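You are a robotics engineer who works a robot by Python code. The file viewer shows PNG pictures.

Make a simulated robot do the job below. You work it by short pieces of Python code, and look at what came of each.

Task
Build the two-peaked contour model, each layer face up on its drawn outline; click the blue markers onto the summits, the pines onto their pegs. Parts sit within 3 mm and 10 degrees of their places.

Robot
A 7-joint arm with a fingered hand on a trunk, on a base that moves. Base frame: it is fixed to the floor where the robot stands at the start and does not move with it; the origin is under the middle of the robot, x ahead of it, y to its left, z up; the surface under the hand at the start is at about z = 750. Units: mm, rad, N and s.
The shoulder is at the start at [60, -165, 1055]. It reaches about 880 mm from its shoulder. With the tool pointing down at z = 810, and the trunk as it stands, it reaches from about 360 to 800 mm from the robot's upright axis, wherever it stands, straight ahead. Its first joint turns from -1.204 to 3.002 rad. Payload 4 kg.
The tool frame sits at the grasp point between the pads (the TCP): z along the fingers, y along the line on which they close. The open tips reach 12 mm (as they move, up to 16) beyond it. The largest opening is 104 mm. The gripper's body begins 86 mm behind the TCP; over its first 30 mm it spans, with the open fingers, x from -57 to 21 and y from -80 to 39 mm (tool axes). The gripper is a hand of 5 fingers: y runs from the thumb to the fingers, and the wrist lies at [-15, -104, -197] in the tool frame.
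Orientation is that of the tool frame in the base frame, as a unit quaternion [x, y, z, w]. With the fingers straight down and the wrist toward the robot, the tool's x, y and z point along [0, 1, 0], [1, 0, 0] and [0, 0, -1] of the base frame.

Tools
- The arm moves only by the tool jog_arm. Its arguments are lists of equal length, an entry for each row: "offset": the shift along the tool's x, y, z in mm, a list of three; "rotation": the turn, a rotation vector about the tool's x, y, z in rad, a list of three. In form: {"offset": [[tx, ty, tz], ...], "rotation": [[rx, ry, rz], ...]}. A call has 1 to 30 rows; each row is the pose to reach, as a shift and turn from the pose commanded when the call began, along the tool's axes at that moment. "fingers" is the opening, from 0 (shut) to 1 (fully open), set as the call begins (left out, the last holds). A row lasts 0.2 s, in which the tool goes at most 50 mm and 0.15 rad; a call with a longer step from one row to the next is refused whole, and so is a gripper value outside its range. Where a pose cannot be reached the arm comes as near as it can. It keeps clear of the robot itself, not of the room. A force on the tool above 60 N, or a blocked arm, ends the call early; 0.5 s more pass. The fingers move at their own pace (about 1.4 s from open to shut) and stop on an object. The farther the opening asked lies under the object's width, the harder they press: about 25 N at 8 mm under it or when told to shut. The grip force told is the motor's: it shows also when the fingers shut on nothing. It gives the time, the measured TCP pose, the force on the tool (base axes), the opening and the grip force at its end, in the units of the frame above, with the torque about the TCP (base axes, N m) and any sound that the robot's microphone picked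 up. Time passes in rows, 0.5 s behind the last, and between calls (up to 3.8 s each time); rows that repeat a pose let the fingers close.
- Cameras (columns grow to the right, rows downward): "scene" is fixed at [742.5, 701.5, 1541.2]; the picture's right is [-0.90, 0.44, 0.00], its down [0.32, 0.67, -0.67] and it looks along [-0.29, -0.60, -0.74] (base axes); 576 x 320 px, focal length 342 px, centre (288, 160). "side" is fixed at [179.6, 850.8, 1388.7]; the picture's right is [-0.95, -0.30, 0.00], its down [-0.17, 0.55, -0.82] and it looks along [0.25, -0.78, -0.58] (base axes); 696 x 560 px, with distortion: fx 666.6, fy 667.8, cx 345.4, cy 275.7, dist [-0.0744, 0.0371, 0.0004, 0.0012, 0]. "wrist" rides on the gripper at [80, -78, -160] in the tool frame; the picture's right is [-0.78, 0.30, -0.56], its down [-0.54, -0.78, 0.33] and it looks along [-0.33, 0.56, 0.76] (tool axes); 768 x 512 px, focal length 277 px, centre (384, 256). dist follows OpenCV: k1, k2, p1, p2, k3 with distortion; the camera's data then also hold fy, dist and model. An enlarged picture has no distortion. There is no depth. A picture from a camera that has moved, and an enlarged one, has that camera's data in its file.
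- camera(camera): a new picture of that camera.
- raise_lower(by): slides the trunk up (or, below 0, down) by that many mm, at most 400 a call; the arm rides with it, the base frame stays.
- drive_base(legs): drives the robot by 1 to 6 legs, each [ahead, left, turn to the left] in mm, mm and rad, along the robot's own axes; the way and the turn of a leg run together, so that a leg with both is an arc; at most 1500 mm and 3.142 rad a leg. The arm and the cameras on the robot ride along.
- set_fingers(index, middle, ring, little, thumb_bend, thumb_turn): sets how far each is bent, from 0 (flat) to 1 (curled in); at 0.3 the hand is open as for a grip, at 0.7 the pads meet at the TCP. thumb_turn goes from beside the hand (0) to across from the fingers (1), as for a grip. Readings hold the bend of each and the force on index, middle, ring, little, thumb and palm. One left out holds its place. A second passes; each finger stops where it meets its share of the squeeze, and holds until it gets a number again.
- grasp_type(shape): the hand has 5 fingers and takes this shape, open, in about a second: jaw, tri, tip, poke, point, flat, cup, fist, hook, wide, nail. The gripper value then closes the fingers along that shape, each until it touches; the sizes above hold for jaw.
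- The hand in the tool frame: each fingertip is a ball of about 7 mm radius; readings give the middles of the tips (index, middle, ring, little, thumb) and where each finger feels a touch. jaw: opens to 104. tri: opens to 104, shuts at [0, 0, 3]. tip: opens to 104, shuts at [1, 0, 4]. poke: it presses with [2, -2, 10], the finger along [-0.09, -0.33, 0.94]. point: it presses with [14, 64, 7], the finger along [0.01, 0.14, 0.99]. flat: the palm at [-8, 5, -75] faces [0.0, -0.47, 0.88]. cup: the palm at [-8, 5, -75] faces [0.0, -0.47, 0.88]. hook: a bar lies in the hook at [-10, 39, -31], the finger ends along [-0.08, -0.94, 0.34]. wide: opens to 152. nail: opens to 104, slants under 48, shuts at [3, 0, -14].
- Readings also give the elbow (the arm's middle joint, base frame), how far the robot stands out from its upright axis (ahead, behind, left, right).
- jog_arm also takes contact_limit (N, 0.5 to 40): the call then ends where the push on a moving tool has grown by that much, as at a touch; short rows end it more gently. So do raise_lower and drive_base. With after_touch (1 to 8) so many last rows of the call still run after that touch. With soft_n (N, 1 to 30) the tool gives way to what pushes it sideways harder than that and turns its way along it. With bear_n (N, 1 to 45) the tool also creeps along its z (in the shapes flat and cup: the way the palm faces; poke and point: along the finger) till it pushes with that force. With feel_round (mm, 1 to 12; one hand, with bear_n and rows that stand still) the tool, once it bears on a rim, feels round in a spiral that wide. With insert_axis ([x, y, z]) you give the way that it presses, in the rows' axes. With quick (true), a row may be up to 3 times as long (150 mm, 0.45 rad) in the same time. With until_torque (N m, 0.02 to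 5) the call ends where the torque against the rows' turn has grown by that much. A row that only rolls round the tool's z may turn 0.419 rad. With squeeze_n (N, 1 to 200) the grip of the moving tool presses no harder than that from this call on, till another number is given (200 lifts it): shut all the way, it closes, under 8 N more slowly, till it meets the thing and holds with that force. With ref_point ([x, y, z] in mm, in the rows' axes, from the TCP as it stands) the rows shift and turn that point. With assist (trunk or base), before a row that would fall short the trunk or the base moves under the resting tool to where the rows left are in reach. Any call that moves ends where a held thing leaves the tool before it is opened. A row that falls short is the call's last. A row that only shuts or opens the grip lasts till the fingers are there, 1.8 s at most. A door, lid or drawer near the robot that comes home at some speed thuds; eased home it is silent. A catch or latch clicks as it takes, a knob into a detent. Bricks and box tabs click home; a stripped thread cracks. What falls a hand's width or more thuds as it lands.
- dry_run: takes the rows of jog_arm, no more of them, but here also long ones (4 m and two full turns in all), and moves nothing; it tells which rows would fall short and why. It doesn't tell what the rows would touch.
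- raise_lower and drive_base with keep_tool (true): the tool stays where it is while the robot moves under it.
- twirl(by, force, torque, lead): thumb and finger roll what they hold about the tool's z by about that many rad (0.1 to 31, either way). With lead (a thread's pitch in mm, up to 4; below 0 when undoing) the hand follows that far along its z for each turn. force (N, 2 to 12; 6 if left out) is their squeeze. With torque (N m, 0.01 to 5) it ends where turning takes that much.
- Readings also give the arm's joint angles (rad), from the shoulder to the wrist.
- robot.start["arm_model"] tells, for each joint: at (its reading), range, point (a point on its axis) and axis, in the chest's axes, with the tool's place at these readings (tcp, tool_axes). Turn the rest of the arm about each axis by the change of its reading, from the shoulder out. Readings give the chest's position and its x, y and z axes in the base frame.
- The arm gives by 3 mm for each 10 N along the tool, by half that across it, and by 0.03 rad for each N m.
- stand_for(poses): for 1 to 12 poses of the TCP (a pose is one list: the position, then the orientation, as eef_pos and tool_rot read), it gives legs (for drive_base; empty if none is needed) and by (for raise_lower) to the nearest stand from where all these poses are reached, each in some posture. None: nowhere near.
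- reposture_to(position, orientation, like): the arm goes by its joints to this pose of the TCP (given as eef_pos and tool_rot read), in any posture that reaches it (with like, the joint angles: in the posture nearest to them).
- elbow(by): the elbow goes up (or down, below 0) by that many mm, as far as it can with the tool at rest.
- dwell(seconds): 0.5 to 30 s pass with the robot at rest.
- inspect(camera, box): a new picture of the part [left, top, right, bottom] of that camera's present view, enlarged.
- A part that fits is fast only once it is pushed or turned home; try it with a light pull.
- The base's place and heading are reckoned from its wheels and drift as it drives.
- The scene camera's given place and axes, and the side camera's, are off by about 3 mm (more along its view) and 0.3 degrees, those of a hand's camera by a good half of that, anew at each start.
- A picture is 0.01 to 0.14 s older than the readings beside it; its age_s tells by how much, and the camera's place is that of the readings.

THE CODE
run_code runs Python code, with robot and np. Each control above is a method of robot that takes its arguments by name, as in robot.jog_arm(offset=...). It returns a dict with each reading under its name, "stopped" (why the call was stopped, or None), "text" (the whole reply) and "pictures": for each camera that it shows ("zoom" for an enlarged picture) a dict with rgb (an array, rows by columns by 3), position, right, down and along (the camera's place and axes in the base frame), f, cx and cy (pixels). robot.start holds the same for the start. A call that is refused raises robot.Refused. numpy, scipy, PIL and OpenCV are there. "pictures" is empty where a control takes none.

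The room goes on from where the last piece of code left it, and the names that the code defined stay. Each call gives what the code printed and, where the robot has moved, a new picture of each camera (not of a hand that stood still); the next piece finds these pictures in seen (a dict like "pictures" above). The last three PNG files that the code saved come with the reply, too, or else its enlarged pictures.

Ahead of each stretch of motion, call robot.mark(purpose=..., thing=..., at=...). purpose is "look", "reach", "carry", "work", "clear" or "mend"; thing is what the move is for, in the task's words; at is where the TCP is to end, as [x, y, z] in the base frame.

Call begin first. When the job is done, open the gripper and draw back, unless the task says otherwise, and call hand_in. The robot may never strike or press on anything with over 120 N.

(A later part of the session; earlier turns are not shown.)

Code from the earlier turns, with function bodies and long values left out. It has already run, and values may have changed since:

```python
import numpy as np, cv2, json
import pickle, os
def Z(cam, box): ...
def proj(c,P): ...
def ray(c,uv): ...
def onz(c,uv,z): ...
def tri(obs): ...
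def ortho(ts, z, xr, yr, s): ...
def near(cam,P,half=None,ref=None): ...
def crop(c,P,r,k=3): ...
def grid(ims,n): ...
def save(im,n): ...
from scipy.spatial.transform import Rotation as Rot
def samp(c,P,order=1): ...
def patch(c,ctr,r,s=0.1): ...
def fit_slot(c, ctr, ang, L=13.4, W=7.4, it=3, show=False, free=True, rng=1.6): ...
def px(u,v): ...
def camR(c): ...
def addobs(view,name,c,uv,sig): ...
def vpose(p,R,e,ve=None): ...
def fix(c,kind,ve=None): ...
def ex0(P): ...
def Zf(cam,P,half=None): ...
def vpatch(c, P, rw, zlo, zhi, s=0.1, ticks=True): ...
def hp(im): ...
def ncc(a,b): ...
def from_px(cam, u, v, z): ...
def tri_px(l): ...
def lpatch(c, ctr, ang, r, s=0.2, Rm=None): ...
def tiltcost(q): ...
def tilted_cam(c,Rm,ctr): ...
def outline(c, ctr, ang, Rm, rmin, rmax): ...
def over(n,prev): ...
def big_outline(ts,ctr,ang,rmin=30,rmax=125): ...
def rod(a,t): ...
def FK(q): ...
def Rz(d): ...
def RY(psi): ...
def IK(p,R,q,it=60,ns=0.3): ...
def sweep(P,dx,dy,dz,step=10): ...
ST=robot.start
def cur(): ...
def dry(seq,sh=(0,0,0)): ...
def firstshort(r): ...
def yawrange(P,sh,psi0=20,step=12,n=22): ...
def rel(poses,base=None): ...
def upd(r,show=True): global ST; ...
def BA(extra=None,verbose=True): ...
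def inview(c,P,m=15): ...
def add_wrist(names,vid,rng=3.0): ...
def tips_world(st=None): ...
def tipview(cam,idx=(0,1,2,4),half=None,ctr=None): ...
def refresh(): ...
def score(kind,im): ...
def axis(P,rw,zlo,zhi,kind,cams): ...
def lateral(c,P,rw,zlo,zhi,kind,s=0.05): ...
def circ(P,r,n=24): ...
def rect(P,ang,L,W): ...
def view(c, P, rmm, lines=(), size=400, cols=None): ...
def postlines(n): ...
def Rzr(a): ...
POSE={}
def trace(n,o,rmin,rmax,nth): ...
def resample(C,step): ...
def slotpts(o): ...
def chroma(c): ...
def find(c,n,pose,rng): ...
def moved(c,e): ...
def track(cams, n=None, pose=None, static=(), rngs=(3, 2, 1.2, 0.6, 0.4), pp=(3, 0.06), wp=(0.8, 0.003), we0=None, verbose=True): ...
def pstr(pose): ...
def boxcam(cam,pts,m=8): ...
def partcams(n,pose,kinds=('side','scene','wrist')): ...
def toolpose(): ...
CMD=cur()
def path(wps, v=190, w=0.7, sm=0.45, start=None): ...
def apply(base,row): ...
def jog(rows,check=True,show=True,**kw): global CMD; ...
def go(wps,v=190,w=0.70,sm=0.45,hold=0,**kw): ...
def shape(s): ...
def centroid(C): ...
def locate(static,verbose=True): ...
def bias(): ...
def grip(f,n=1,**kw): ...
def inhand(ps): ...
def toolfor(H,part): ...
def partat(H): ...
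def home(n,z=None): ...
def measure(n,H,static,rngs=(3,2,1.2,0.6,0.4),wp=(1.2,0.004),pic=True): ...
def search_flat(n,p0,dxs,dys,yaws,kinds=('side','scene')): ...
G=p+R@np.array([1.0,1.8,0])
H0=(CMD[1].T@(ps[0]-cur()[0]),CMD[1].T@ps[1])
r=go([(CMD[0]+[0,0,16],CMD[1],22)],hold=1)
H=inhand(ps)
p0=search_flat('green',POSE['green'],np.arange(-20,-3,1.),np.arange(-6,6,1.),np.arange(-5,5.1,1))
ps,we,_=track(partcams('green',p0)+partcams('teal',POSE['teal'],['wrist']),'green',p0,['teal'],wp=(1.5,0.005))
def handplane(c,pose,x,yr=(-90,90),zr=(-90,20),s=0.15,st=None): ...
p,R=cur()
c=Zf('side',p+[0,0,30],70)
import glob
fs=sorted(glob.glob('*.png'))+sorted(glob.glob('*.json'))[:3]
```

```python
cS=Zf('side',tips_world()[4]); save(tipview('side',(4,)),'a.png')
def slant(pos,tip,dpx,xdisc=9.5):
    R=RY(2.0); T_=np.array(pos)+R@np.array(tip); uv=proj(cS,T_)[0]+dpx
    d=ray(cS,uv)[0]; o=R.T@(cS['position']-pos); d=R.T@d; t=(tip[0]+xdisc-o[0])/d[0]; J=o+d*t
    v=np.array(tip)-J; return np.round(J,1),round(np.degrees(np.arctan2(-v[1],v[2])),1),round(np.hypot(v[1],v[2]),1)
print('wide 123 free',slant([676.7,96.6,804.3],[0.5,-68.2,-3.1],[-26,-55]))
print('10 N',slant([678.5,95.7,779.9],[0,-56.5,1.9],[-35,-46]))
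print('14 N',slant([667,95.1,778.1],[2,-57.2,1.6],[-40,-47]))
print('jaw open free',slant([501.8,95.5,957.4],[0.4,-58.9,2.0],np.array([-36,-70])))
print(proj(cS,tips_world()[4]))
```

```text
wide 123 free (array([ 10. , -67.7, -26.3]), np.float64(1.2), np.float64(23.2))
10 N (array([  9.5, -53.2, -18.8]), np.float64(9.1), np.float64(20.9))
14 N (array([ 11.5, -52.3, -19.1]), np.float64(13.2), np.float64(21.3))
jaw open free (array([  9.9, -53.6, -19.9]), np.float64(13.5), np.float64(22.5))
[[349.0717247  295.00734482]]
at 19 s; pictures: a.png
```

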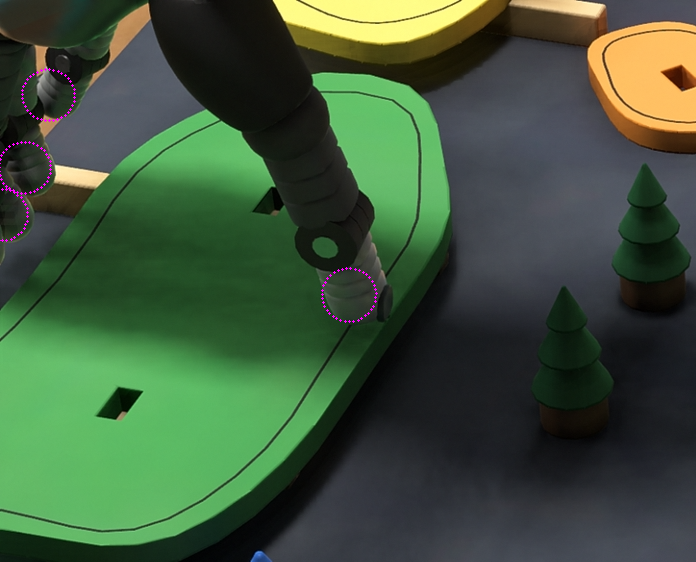

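```python
def RT(psi,a=0,b=0): return RY(psi)@Rot.from_rotvec([np.radians(a),0,0]).as_matrix()@Rot.from_rotvec([0,np.radians(b),0]).as_matrix()
p,R=POSE['green']; G=p+R@np.array([1.0,2.0,0]); Rg=RT(3.3,-3,3)
robot.mark(purpose='mend',thing='green layer, which slipped back onto its rails: grip it anew, more lightly',at=[float(G[0]),float(G[1]),776.0])
r=go([(CMD[0]+[-2,0,1.5],CMD[1],6),([G[0],G[1],794],Rg,25),([G[0],G[1],776.0],Rg,35)],fingers=0.77)
print(r['fingertips'],np.round(tips_world(),1))
if abs(r['eef_pos'][2]-776.0)<1.3 and abs(r['force'][2])<1.5:
    r=grip(0.56,2,squeeze_n=6); print(r.get('touch'),r.get('mean force'))
    ps,we,_=track(partcams('green',POSE['green'])+partcams('teal',POSE['teal'],['wrist']),'green',POSE['green'],['teal'],wp=(1.5,0.005)); print(pstr(ps))
    save(grid([tipview('side',(4,)),tipview('side',(0,1)),tipview('wrist',(4,)),tipview('wrist',(0,))],2),'a.png')
```

```text
t 21.5 pos [655.   95.7 774.1] psi 3.41 zax [ 0.0464  0.0551 -0.9974] F [-0.8, -0.3, 0.1] w 118.1 gf 0.0 stop None {}
   meas-cmd [ 0.03 -0.67 -1.9 ] [-0.0002  0.0027  0.0019] ff [0.1, 0.1, 0.1, 0.1, 0.0, 0.0] q [ 0.76  0.5  -0.88  1.45  0.47 -1.07  0.71]
[[6.2, 64.6, -0.8], [-11.1, 65.0, -0.5], [-27.6, 66.0, -4.1], [-43.0, 61.9, -23.3], [-0.1, -65.8, -2.2]] [[719.  105.7 778.4]
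 [720.5  88.5 777.2]
 [722.3  71.9 780. ]
 [718.3  55.2 798.2]
 [589.3  91.6 773. ]]
at 22 s; pictures: scene, wrist, side
```

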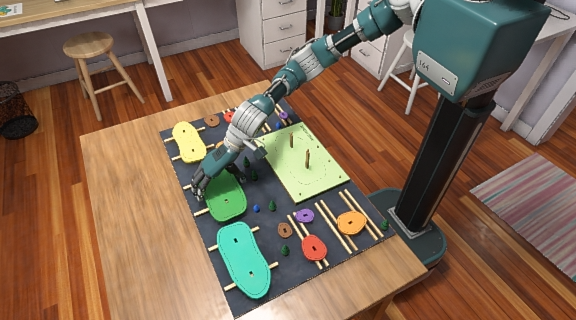

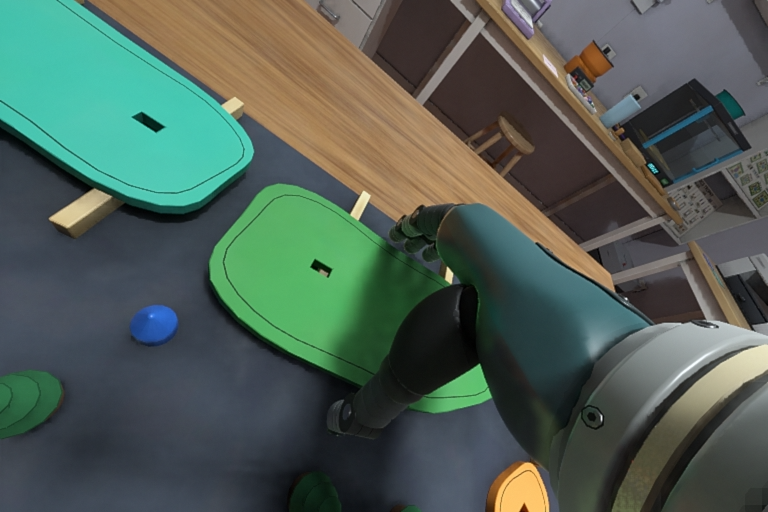

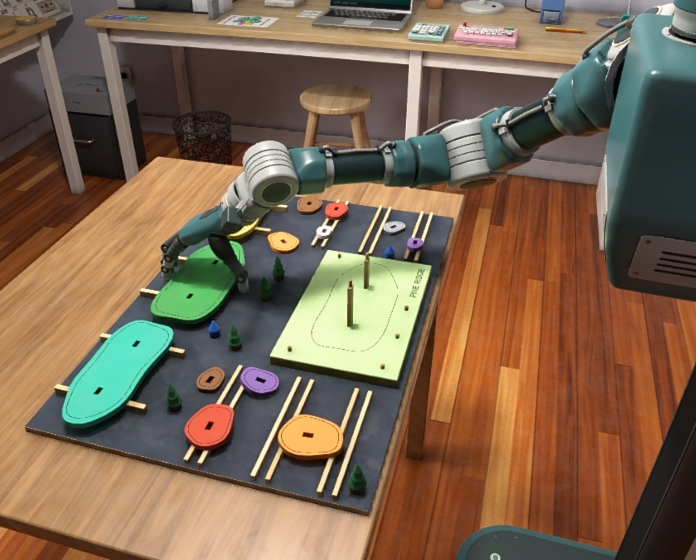

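```python
we=locate(['green','teal'])
o=CMD[1].T@np.array([0,0,1.2])
r=jog([np.r_[o,0,0,0]]*5,check=False,fingers=0.56,squeeze_n=6); print(r['fingertips'],r.get('touch'),r.get('mean force'),np.round(tips_world()[:,2],1))
ps,we,_=track(partcams('green',POSE['green'])+partcams('teal',POSE['teal'],['wrist']),'green',POSE['green'],['teal'],wp=(1.5,0.005)); print(pstr(ps))
save(grid([tipview('side',(4,)),tipview('side',(0,1)),tipview('wrist',(4,)),tipview('wrist',(0,))],2),'a.png')
```

```text
wrist/green:331:0.05 wrist/teal:199:0.05 | sd [3. 3. 3.] [3.44 3.44 3.44] | wrist err [-0.55  0.44  0.24] [ 0.002   0.0021 -0.0006]
   TCP error by wrist camera [-0.93  0.71 -0.08]
t 23.0 pos [654.   95.8 777.5] psi 3.25 zax [ 0.0493  0.0551 -0.9973] F [-0.5, 0.1, 2.3] w 99.1 gf 6.1 stop None {}
   meas-cmd [-0.97 -0.57  0.3 ] [-0.0001 -0.0001 -0.001 ] ff [5.4, 0.9, 0.9, 0.0, 7.6, 0.1] q [ 0.76  0.5  -0.88  1.46  0.47 -1.07  0.71]
[[5.5, 55.9, 3.9], [-11.3, 55.7, 4.9], [-28.0, 55.9, -0.1], [-42.4, 51.0, -16.2], [0.3, -59.1, 2.3]] [[6.5, 50.2, 2.1], [-11.8, 50.0, 4.3], [-27.7, 50.3, -0.2], None, [-0.6, -50.2, -4.1]] [-0.25, -0.09, 1.0] [776.8 774.9 779.1 794.1 772.1]
   side/green:474:0.03 scene/green:262:0.06 wrist/green:314:0.05 wrist/teal:203:0.05 | sd [0.01 0.02 0.01] [0.01 0.01 0.01] | wrist err [ 0.52  0.71 -0.29] [0.0013 0.0028 0.0001]
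p [654.52  95.47 779.75] yaw 92.23 normal [-0.0002  0.0007]
at 23 s; pictures: scene, wrist, side, a.png
```

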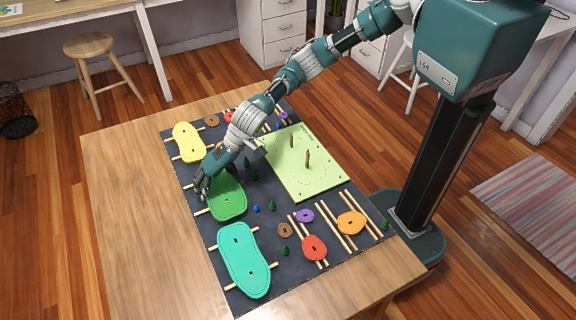

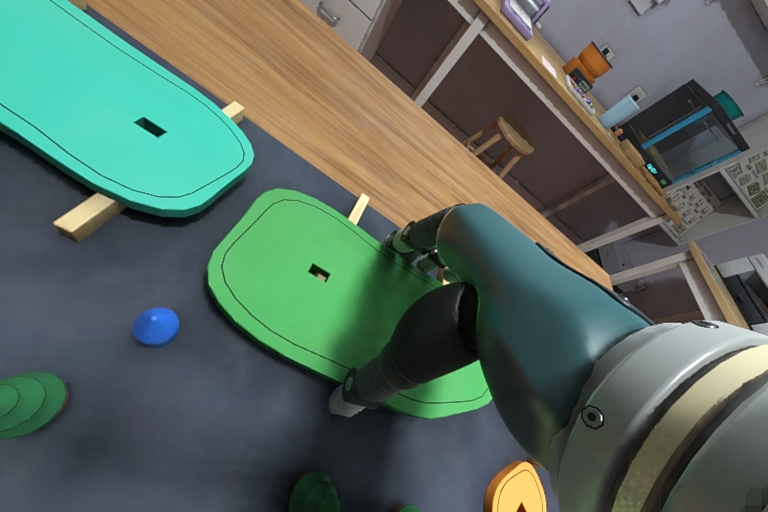

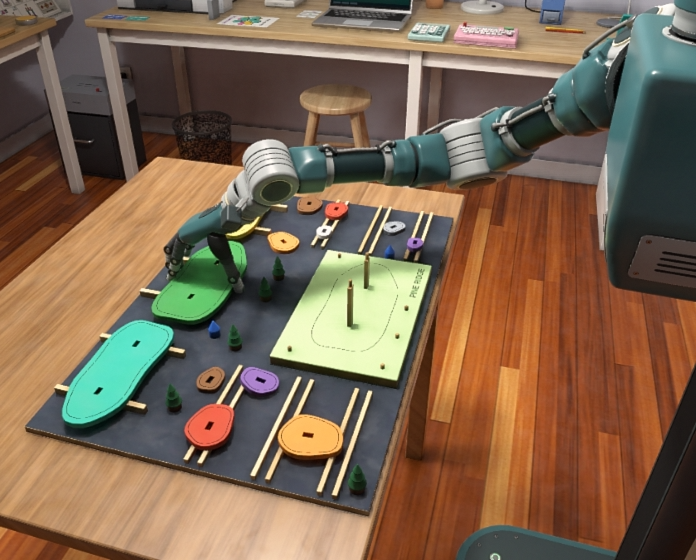

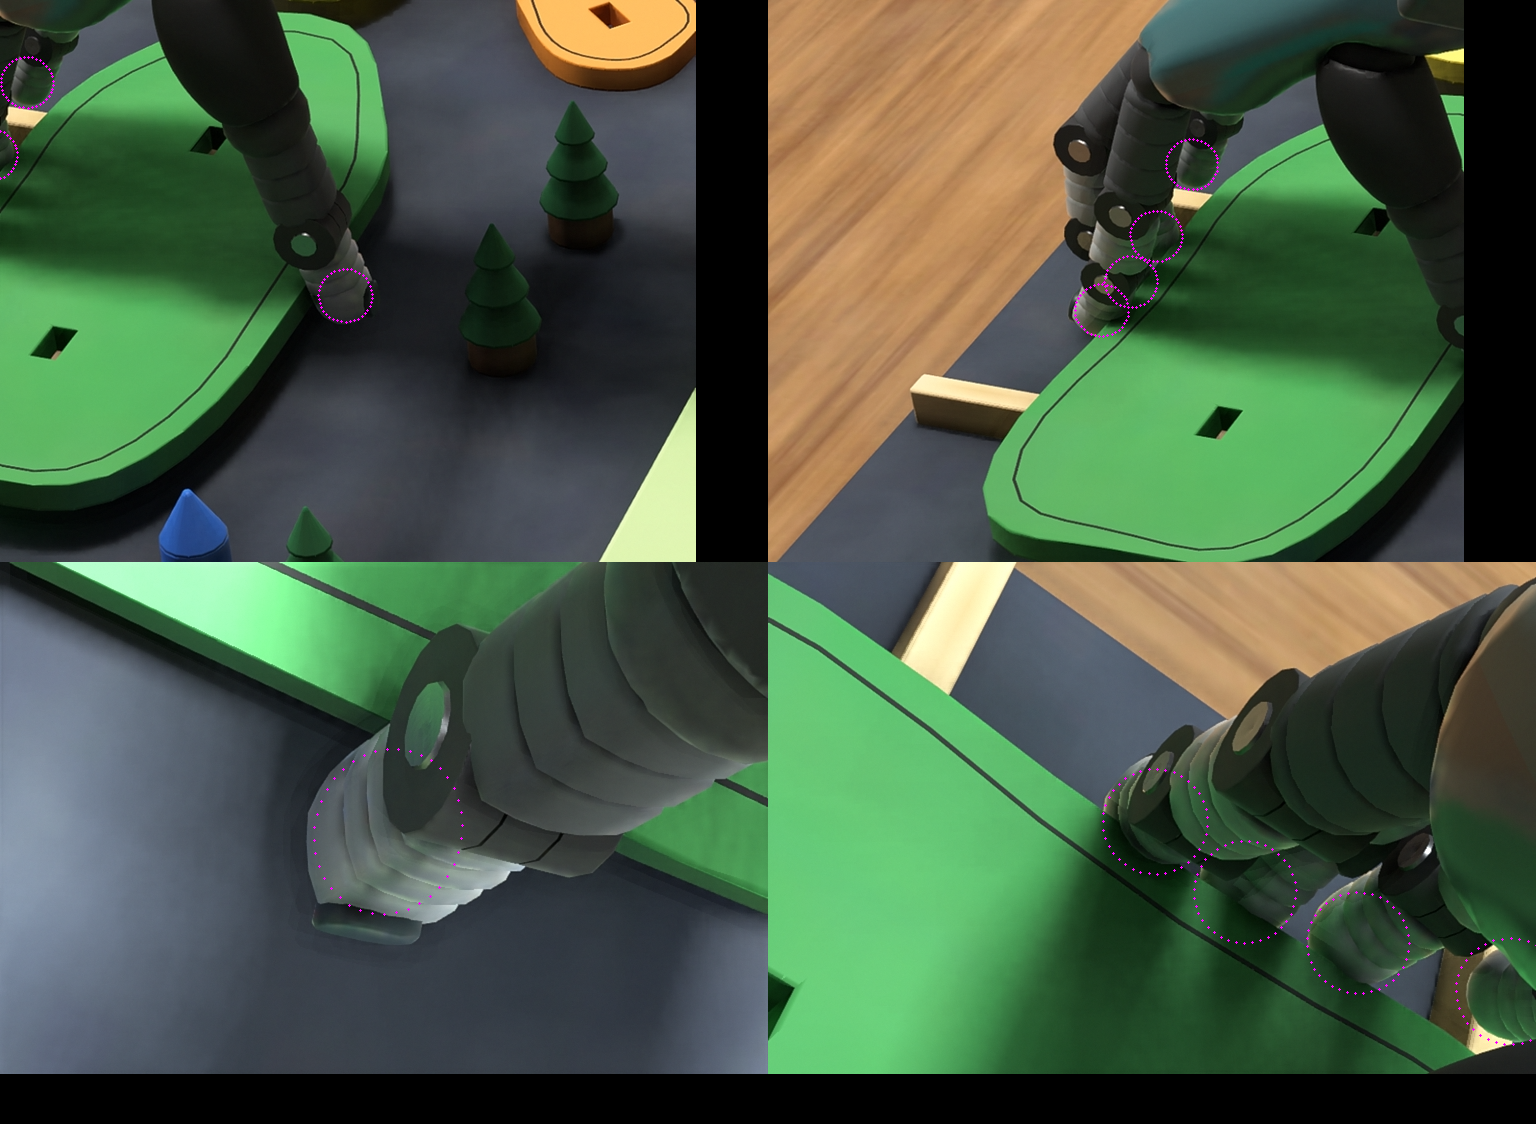

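```python
p,R=cur(); c=Zf('side',p+[0,0,30],70)
save(np.hstack([handplane(c,cur(),14,(0,90)),handplane(c,cur(),9.5,(-90,0))]),'a.png')
print(ST['text'])
```

```text
time_s: 23.0
eef_pos: [654.0, 95.8, 777.5]
tool_rot: [0.686, 0.727, 0.037, -0.001]
force: [-0.5, 0.1, 2.3]
mean force: [-0.25, -0.09, 1.0]
torque: [0.0, -0.01, -0.02]
width: 99.1
gripper_force: 6.1
shape: wide
bend: [0.32, 0.32, 0.33, 0.38, 0.32, 0.97]
finger forces: [5.4, 0.9, 0.9, 0.0, 7.6, 0.1]
fingertips: [[5.5, 55.9, 3.9], [-11.3, 55.7, 4.9], [-28.0, 55.9, -0.1], [-42.4, 51.0, -16.2], [0.3, -59.1, 2.3]]
touch: [[6.5, 50.2, 2.1], [-11.8, 50.0, 4.3], [-27.7, 50.3, -0.2], -, [-0.6, -50.2, -4.1]]
joint angles: [0.759, 0.501, -0.881, 1.456, 0.466, -1.073, 0.709]
elbow: [278.9, -121.4, 952.0]
joints allow a turn about the tool's z of: [1.92, -1.745]
trunk travel left (down, up): [-660.0, 250.0]
robot x, y, heading: [-1.5, 200.7, -0.004]
stands out: [729.0, 240.0, 240.0, 398.0]
chest position: [2.5, 193.6, 1164.4]
chest axes: [[1.0, -0.0013, -0.0025], [0.0013, 1.0, 0.0021], [0.0025, -0.0021, 1.0]]
at 23 s; pictures: a.png
```

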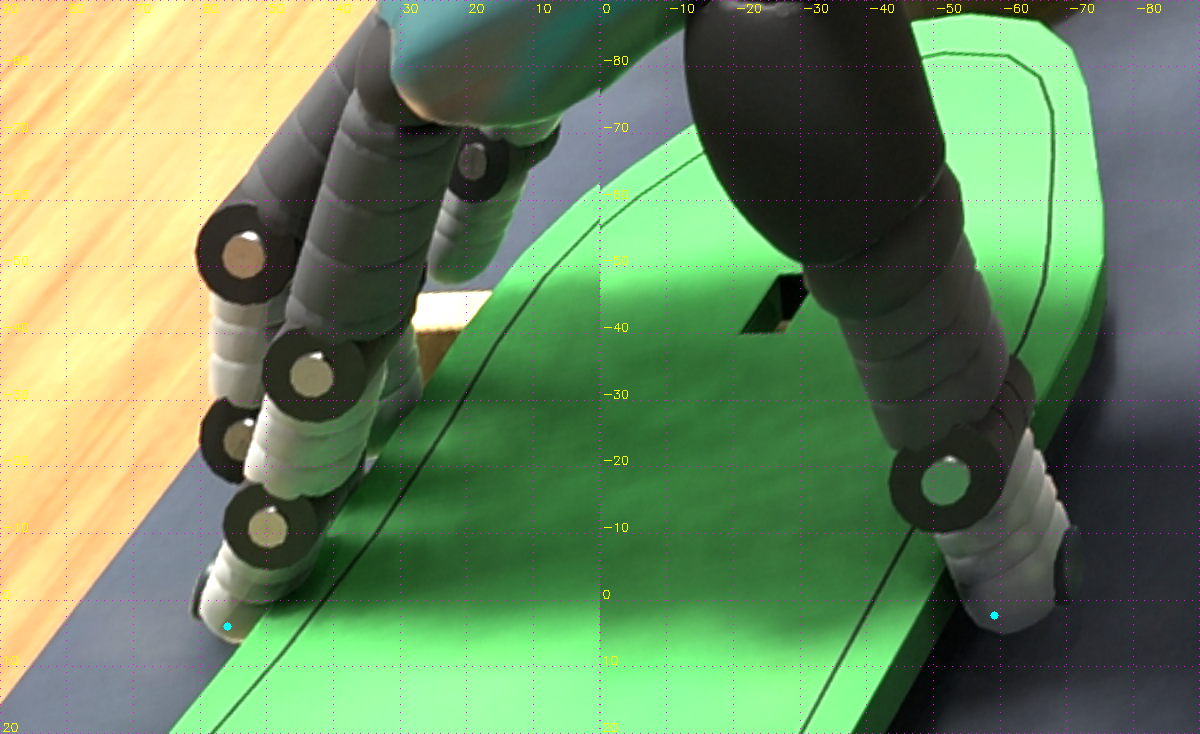

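```python
POSE['green']=ps; p,R=ps; G=p+R@np.array([1.0,2.0,0])
o=CMD[1].T@np.array([G[0]+0.6-CMD[0][0]+0.5,0,-0.3])
r=jog([np.r_[o*k,0,0,0] for k in (0.3,0.7,1)],check=False,fingers=0.70,squeeze_n=200); print(np.round(tips_world()[:,2],1))
r=grip(0.632,2); print(r.get('touch'),r.get('mean force'),np.round(tips_world()[:,2],1))
ps,we,_=track(partcams('green',POSE['green'])+partcams('teal',POSE['teal'],['wrist']),'green',POSE['green'],['teal'],wp=(1.5,0.005)); print(pstr(ps))
def handpic(n='a.png'):
    p,R=cur(); c=Zf('side',p+[0,0,30],70); save(np.hstack([handplane(c,cur(),14,(0,90)),handplane(c,cur(),9.5,(-90,0))]),n)
handpic()
```

```text
t 24.5 pos [651.9  95.7 776.8] psi 3.33 zax [ 0.0465  0.0551 -0.9974] F [0.6, 0.4, 0.2] w 105.3 gf 0.1 stop None {}
   meas-cmd [-1.68 -0.67 -0.1 ] [-0.0001  0.0027  0.0006] ff [0.1, 0.1, 0.0, 0.0, 0.0, 0.0] q [ 0.76  0.5  -0.88  1.46  0.47 -1.08  0.71]
[778.  775.  777.7 795.1 772.7]
t 26.0 pos [653.8  95.9 777.9] psi 3.41 zax [ 0.0492  0.0552 -0.9973] F [0.8, 0.0, 2.7] w 102.9 gf 6.7 stop None {}
   meas-cmd [ 0.22 -0.47  1.  ] [-0.0001 -0.0001  0.0019] ff [1.9, 0.9, 1.2, 0.0, 3.1, 0.0] q [ 0.76  0.5  -0.88  1.46  0.47 -1.08  0.71]
   tips [[6.1, 58.3, 2.3], [-11.3, 57.3, 4.1], [-28.1, 56.7, 0.2], [-43.3, 52.6, -16.7], [0.2, -58.6, 2.6]]
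[[6.3, 50.9, 2.3], [-11.1, 51.5, 3.4], [-28.0, 50.9, 0.1], None, [0.1, -50.1, -4.0]] [0.22, 0.24, 0.76] [779.  776.2 779.2 795.1 772.2]
   side/green:487:0.03 scene/green:263:0.07 wrist/green:319:0.05 wrist/teal:199:0.05 | sd [0.01 0.02 0.01] [0.01 0.01 0.01] | wrist err [-1.38  0.22  0.11] [-0.0009  0.0005  0.0008]
p [654.21  95.43 779.74] yaw 92.18 normal [-0.0002  0.0006]
at 26 s; pictures: scene, wrist, side, a.png
```

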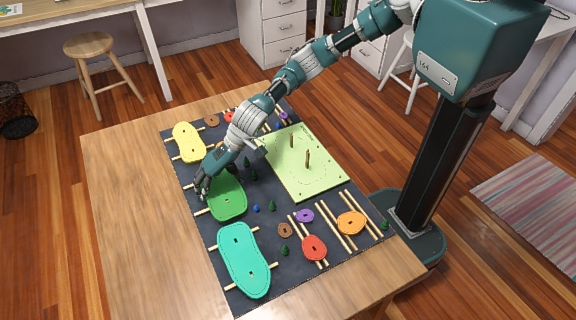

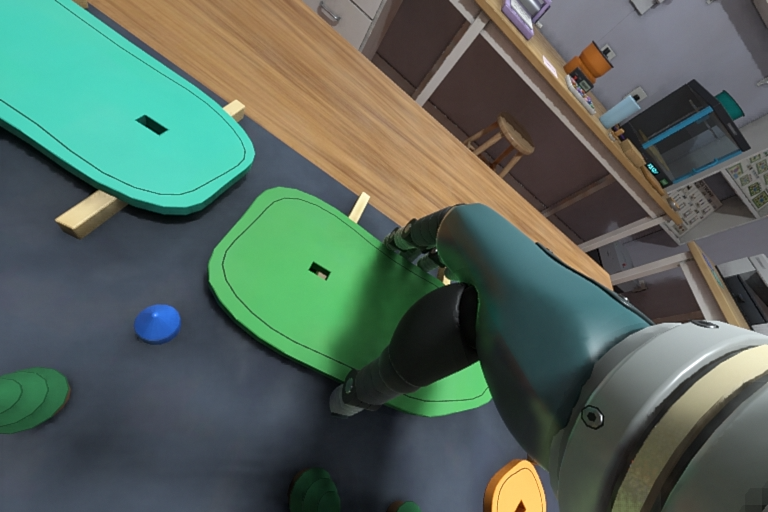

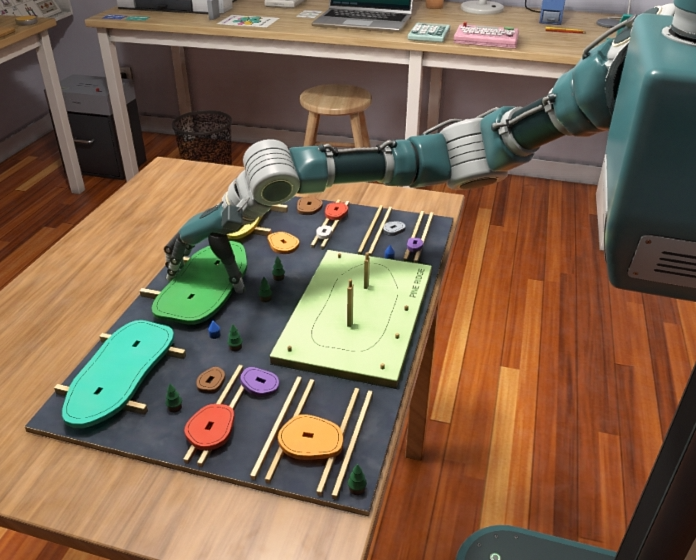

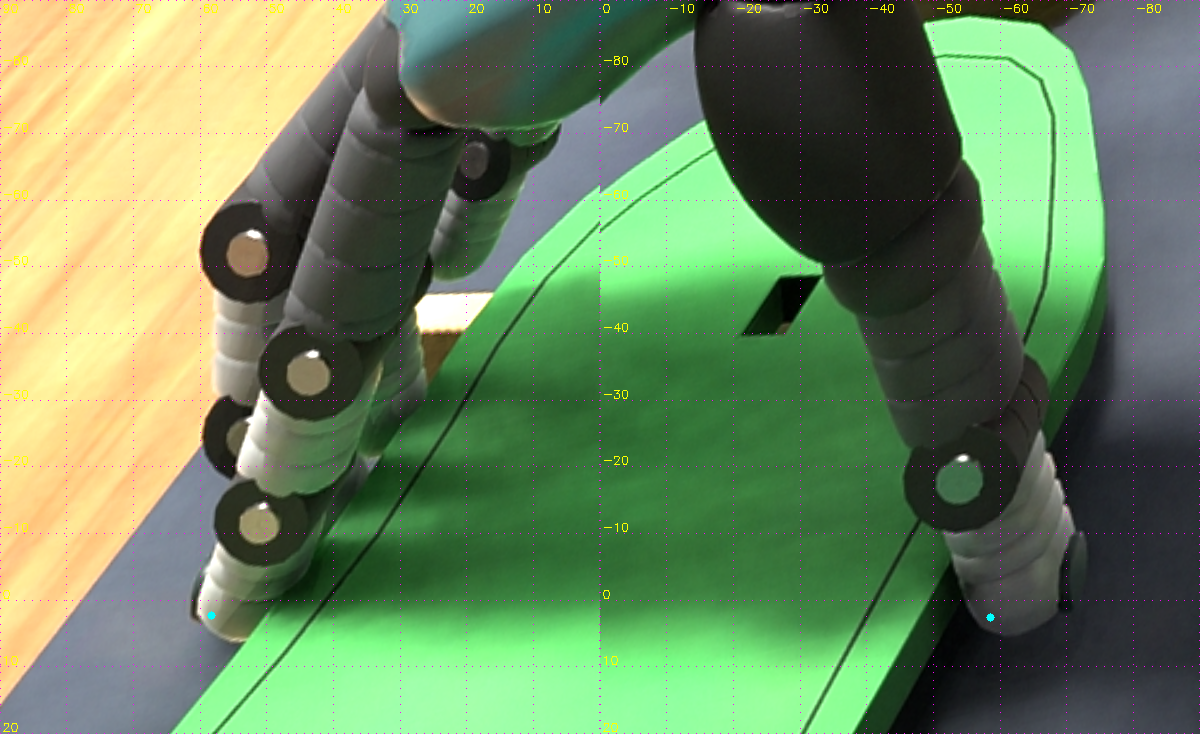

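```python
def joint(pos,psi,tip,dpx,xdisc):
    R=RY(psi); pos=np.array(pos); T_=pos+R@np.array(tip); uv=proj(cS,T_)[0]+dpx
    d=ray(cS,uv)[0]; o=R.T@(cS['position']-pos); d=R.T@d; t=(tip[0]+xdisc-o[0])/d[0]; return (o+d*t)[1:]
def idx(name,pos,psi,tip,dip,pip):
    D=joint(pos,psi,tip,dip,7.5); P=joint(pos,psi,tip,pip,8); t=np.array(tip[1:])
    a=lambda u,v:round(np.degrees(np.arctan2(*(v-u))),1)
    print(name,'PIP',P.round(1),'DIP',D.round(1),'tip',t,'middle link',a(P,D),'end link',a(D,t),np.linalg.norm(t-D).round(1))
idx('jaw open free',[501.8,95.5,957.4],0,[6.2,58.2,2.9],[0,-43],[25,-127])
idx('wide 123 free',[676.7,96.6,804.3],2,[6.2,67,-3],[-14,-31],[-3,-97])
idx('10 N',[678.5,95.7,779.9],2,[6.2,55.5,3.9],[-9,-32],[-5,-100])
idx('14 N',[667,95.1,778.1],2,[6.2,57.2,3.1],[-5,-24],[3,-90])
print(ST['text'])
```

```text
jaw open free PIP [ 44.9 -35.5] DIP [ 53.4 -12.7] tip [58.2  2.9] middle link 20.4 end link 17.1 16.4
wide 123 free PIP [ 56.4 -40.1] DIP [ 64.1 -18.1] tip [67 -3] middle link 19.1 end link 11.0 15.4
10 N PIP [ 45.6 -35.4] DIP [ 51.2 -12.4] tip [55.5  3.9] middle link 13.6 end link 14.9 16.8
14 N PIP [ 45.7 -33.4] DIP [ 52.3 -10.7] tip [57.2  3.1] middle link 16.1 end link 19.6 14.7
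time_s: 26.0
eef_pos: [653.8, 95.9, 777.9]
tool_rot: [0.685, 0.728, 0.037, -0.001]
force: [0.8, 0.0, 2.7]
mean force: [0.22, 0.24, 0.76]
torque: [0.03, 0.02, 0.04]
width: 102.9
gripper_force: 6.7
shape: wide
bend: [0.31, 0.32, 0.32, 0.36, 0.33, 0.97]
finger forces: [1.9, 0.9, 1.2, 0.0, 3.1, 0.0]
fingertips: [[6.1, 58.3, 2.3], [-11.3, 57.3, 4.1], [-28.1, 56.7, 0.2], [-43.3, 52.6, -16.7], [0.2, -58.6, 2.6]]
touch: [[6.3, 50.9, 2.3], [-11.1, 51.5, 3.4], [-28.0, 50.9, 0.1], -, [0.1, -50.1, -4.0]]
joint angles: [0.757, 0.504, -0.881, 1.461, 0.468, -1.075, 0.709]
elbow: [277.5, -119.3, 951.5]
joints allow a turn about the tool's z of: [2.094, -1.745]
trunk travel left (down, up): [-660.0, 250.0]
robot x, y, heading: [-1.5, 200.7, -0.004]
stands out: [729.0, 240.0, 240.0, 399.0]
chest position: [2.7, 193.6, 1164.4]
chest axes: [[1.0, -0.0013, -0.0027], [0.0013, 1.0, 0.0022], [0.0027, -0.0022, 1.0]]
at 26 s; pictures: none, as the robot has not moved
```

```python
POSE['green']=ps; p,R=ps
Rg=RT(2.3,-6.7,3)
thumb_w=p+R@np.array([0.5,52.3+7+1.2,0]); thumb_w[2]=775.2
tcp=thumb_w-Rg@np.array([0.3,-75.5,-8.5]); print(tcp)
robot.mark(purpose='mend',thing='green layer: grip it anew with the thumb upright and the fingers curled',at=tcp.round(1).tolist())
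rows=np.vstack([np.zeros((1,6)),path([(tcp-[0,0,0.6],Rg,25)])])
r=jog(rows,fingers=0.9); print(r['fingertips'],np.round(tips_world(),1))
r=upd(robot.set_fingers(index=0.40,middle=0.40,ring=0.40,little=0.30)); print(r['fingertips'],r['bend'],r['finger forces'],np.round(tips_world(),1))
refresh(); handpic()
```

```text
[669.64497421  96.82692009 775.56266597]
t 28.7 pos [669.2  96.8 774.6] psi 2.33 zax [ 0.1145  0.059  -0.9917] F [-0.3, 0.3, -0.3] w 136.1 gf 0.0 stop None {}
   meas-cmd [-0.44 -0.03 -0.36] [ 0.0019 -0.0002  0.0008] ff [0.1, 0.0, 0.0, 0.0, 0.1, 0.0] q [ 0.74  0.48 -0.87  1.43  0.39 -1.01  0.74]
[[6.1, 75.0, -8.0], [-10.8, 75.1, -5.9], [-28.0, 76.1, -9.6], [-44.5, 72.1, -30.9], [0.4, -75.4, -7.7]] [[742.4 105.4 791.6]
 [743.6  88.7 788.7]
 [744.9  71.4 791.5]
 [739.3  53.5 811.3]
 [593.5  93.7 773.4]]
t 29.9 pos [669.2  97.  774.6] psi 2.33 zax [ 0.1145  0.059  -0.9917] F [-0.2, -0.5, -0.5] w 108.9 gf 0.4 stop None {}
[[6.2, 46.2, 4.9], [-10.7, 47.8, 4.0], [-27.0, 47.5, 0.3], [-43.3, 53.9, -16.7], [0.1, -76.9, -8.8]] [0.4, 0.4, 0.4, 0.33, 0.02, 1.0] [0.1, 0.1, 0.0, 0.0, 0.2, 0.0] [[715.3 105.3 775.5]
 [717.6  88.5 775.6]
 [717.6  72.  778.4]
 [722.8  55.  795.1]
 [591.9  93.5 774.3]]
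at 30 s; pictures: scene, wrist, side, a.png
```

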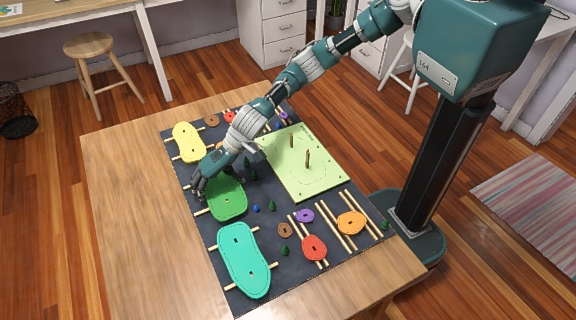

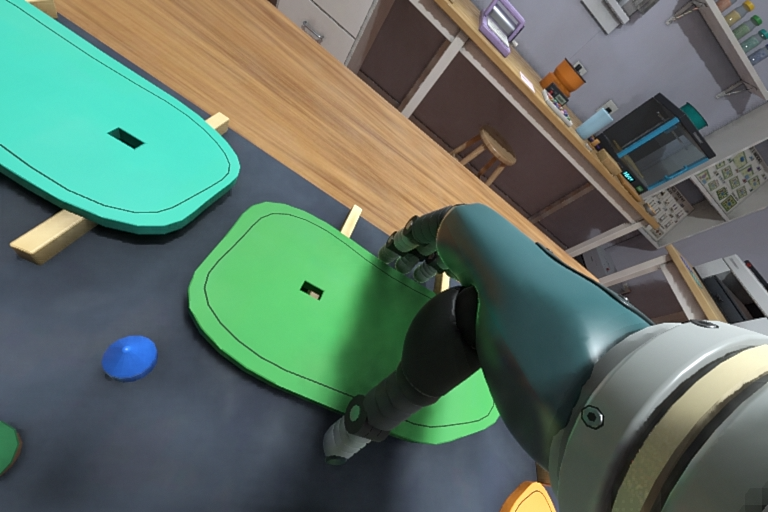

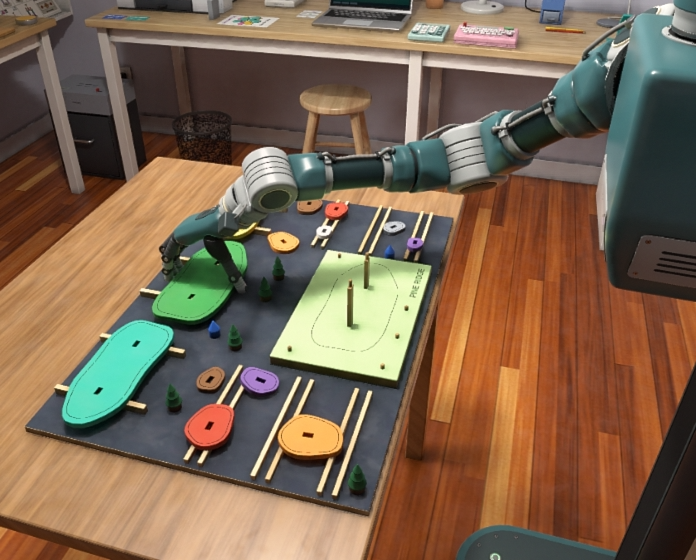

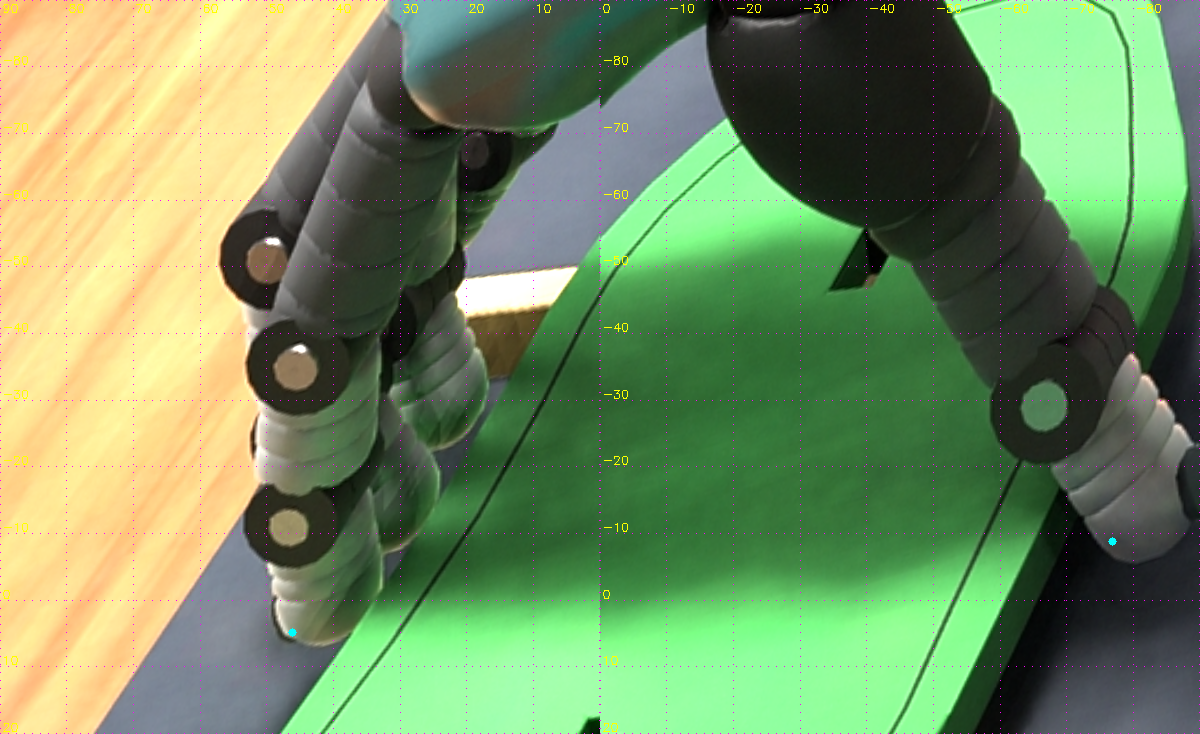

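```python
robot.mark(purpose='mend',thing='green layer: grip it anew with a bent thumb against middle and ring fingers',at=[643.0,101.0,777.0])
r=go([(CMD[0]+[0,0,22],CMD[1],70),([643,101,812],RT(6,2,4),70)])
r=upd(robot.set_fingers(index=0.12,middle=0.22,ring=0.22,little=0.18,thumb_bend=0.35)); print(r['fingertips'],r['bend'],np.round(tips_world(),1))
refresh()
p,R=cur(); c=Zf('side',p+[0,0,30],70); save(np.hstack([handplane(c,cur(),-3,(20,110)),handplane(c,cur(),9.5,(-90,0))]),'a.png')
```

```text
t 31.6 pos [642.2 101.6 810.7] psi 6.15 zax [-0.039   0.0673 -0.997 ] F [-0.5, 0.1, -0.1] w 108.5 gf 0.1 stop None {}
   meas-cmd [-0.8  0.6 -1.3] [ 0.0017 -0.0031  0.0026] ff [0.0, 0.1, 0.0, 0.0, 0.0, 0.0] q [ 0.82  0.52 -0.86  1.5   0.61 -1.2   0.63]
t 32.8 pos [642.3 101.4 810.6] psi 5.99 zax [-0.0389  0.0673 -0.997 ] F [0.5, 0.6, 0.3] w 119.3 gf 0.0 stop None {}
[[9.5, 81.2, -8.8], [-11.8, 73.1, 2.0], [-28.3, 70.4, -3.9], [-45.5, 57.8, -20.4], [-16.9, -50.0, 1.4]] [0.13, 0.22, 0.22, 0.28, 0.32, 1.0] [[722.4 118.7 817.5]
 [716.1  97.4 805.5]
 [715.3  80.4 810.2]
 [705.2  60.9 825.9]
 [594.3  79.5 809.6]]
at 33 s; pictures: scene, wrist, side, a.png
```

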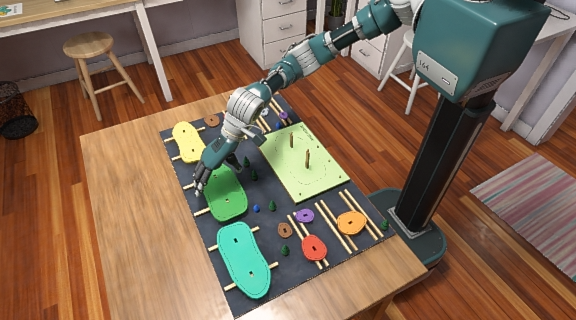

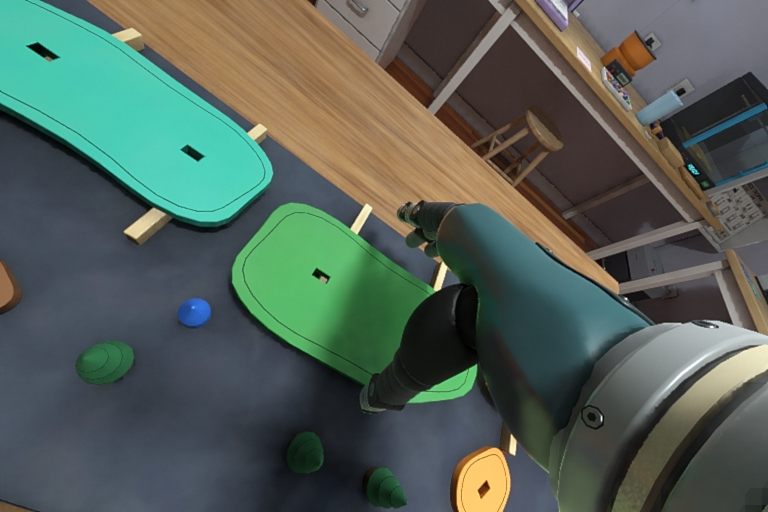

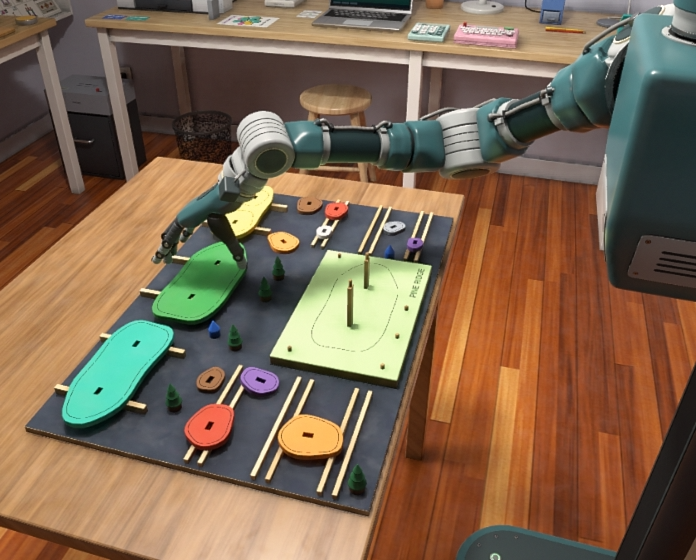

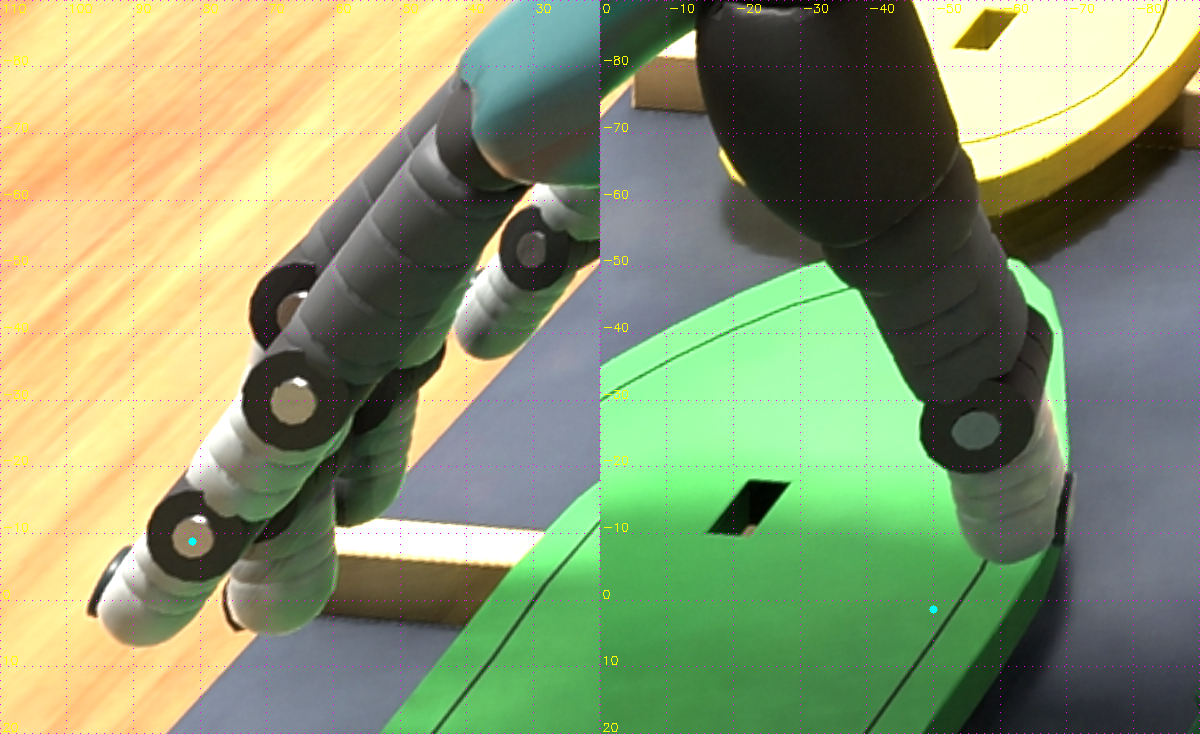

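```python
p,R=POSE['green']; Rg=RT(2.2,0,8)
Cw=p+R@np.array([0,1.85,0]); Cw[2]=774.6
tcp=Cw-Rg@np.array([-18,10.6,2]); print(tcp,bias())
tcp=tcp-np.array([-0.6,0.3,-0.8])
r=go([(tcp+[0,0,22],Rg,50),(tcp,Rg,30)],contact_limit=3,squeeze_n=10); print(np.round(tips_world(),1))
if not r['stopped']:
    r=upd(robot.set_fingers(middle=0.27,ring=0.27,thumb_bend=0.44)); print(r['fingertips'],r['bend'],r['finger forces'],r.get('touch'),np.round(tips_world(),1))
    refresh()
    ps,we,_=track(partcams('green',POSE['green'])+partcams('teal',POSE['teal'],['wrist']),'green',POSE['green'],['teal'],wp=(1.5,0.005)); print(pstr(ps))
    p,R=cur(); c=Zf('side',p+[0,0,30],70); save(np.hstack([handplane(c,cur(),-3,(20,110)),handplane(c,cur(),0,(-90,0))]),'a.png')
```

```text
[641.09639389 112.48634354 779.08565195] [-0.7  0.4 -1.4]
t 35.1 pos [642.  113.2 778.4] psi 2.35 zax [-0.0042  0.134  -0.991 ] F [0.3, -0.1, -1.1] w 126.2 gf 0.1 stop None {}
   meas-cmd [ 0.3   1.01 -1.49] [-0.0051 -0.0015  0.0026] ff [0.0, 0.0, 0.1, 0.0, 0.1, 0.1] q [ 0.75  0.5  -0.87  1.48  0.54 -1.1   0.74]
[[723.8 124.6 790.4]
 [715.5 104.8 774.9]
 [713.5  87.5 778.6]
 [708.   66.1 795.9]
 [586.7  93.  777.4]]
t 36.5 pos [641.3 112.1 778. ] psi 2.35 zax [-0.0042  0.134  -0.991 ] F [0.3, 0.5, 0.0] w 126.2 gf 0.0 stop None {}
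[[8.4, 80.6, -9.6], [-11.4, 65.4, 2.4], [-29.5, 64.2, -1.6], [-47.3, 66.1, -25.6], [-18.0, -58.0, -1.8]] [0.13, 0.27, 0.27, 0.17, 0.11, 1.0] [0.0, 0.0, 0.0, 0.0, 0.0, 0.0] None [[721.5 122.4 788.7]
 [707.1 103.8 774.2]
 [706.7  85.3 775.7]
 [709.4  64.5 797.1]
 [584.1  91.7 777.3]]
   side/green:51:0.11 scene/green:41:0.15 wrist/green:43:0.19 wrist/teal:462:0.04 | sd [0.05 0.03 0.09] [0.05 0.13 0.05] | wrist err [-0.79  0.24 -1.16] [ 0.0004 -0.0034 -0.0013]
p [654.43  95.86 781.15] yaw 92.47 normal [-0.0168  0.0136]
at 36 s; pictures: scene, wrist, side, a.png
```

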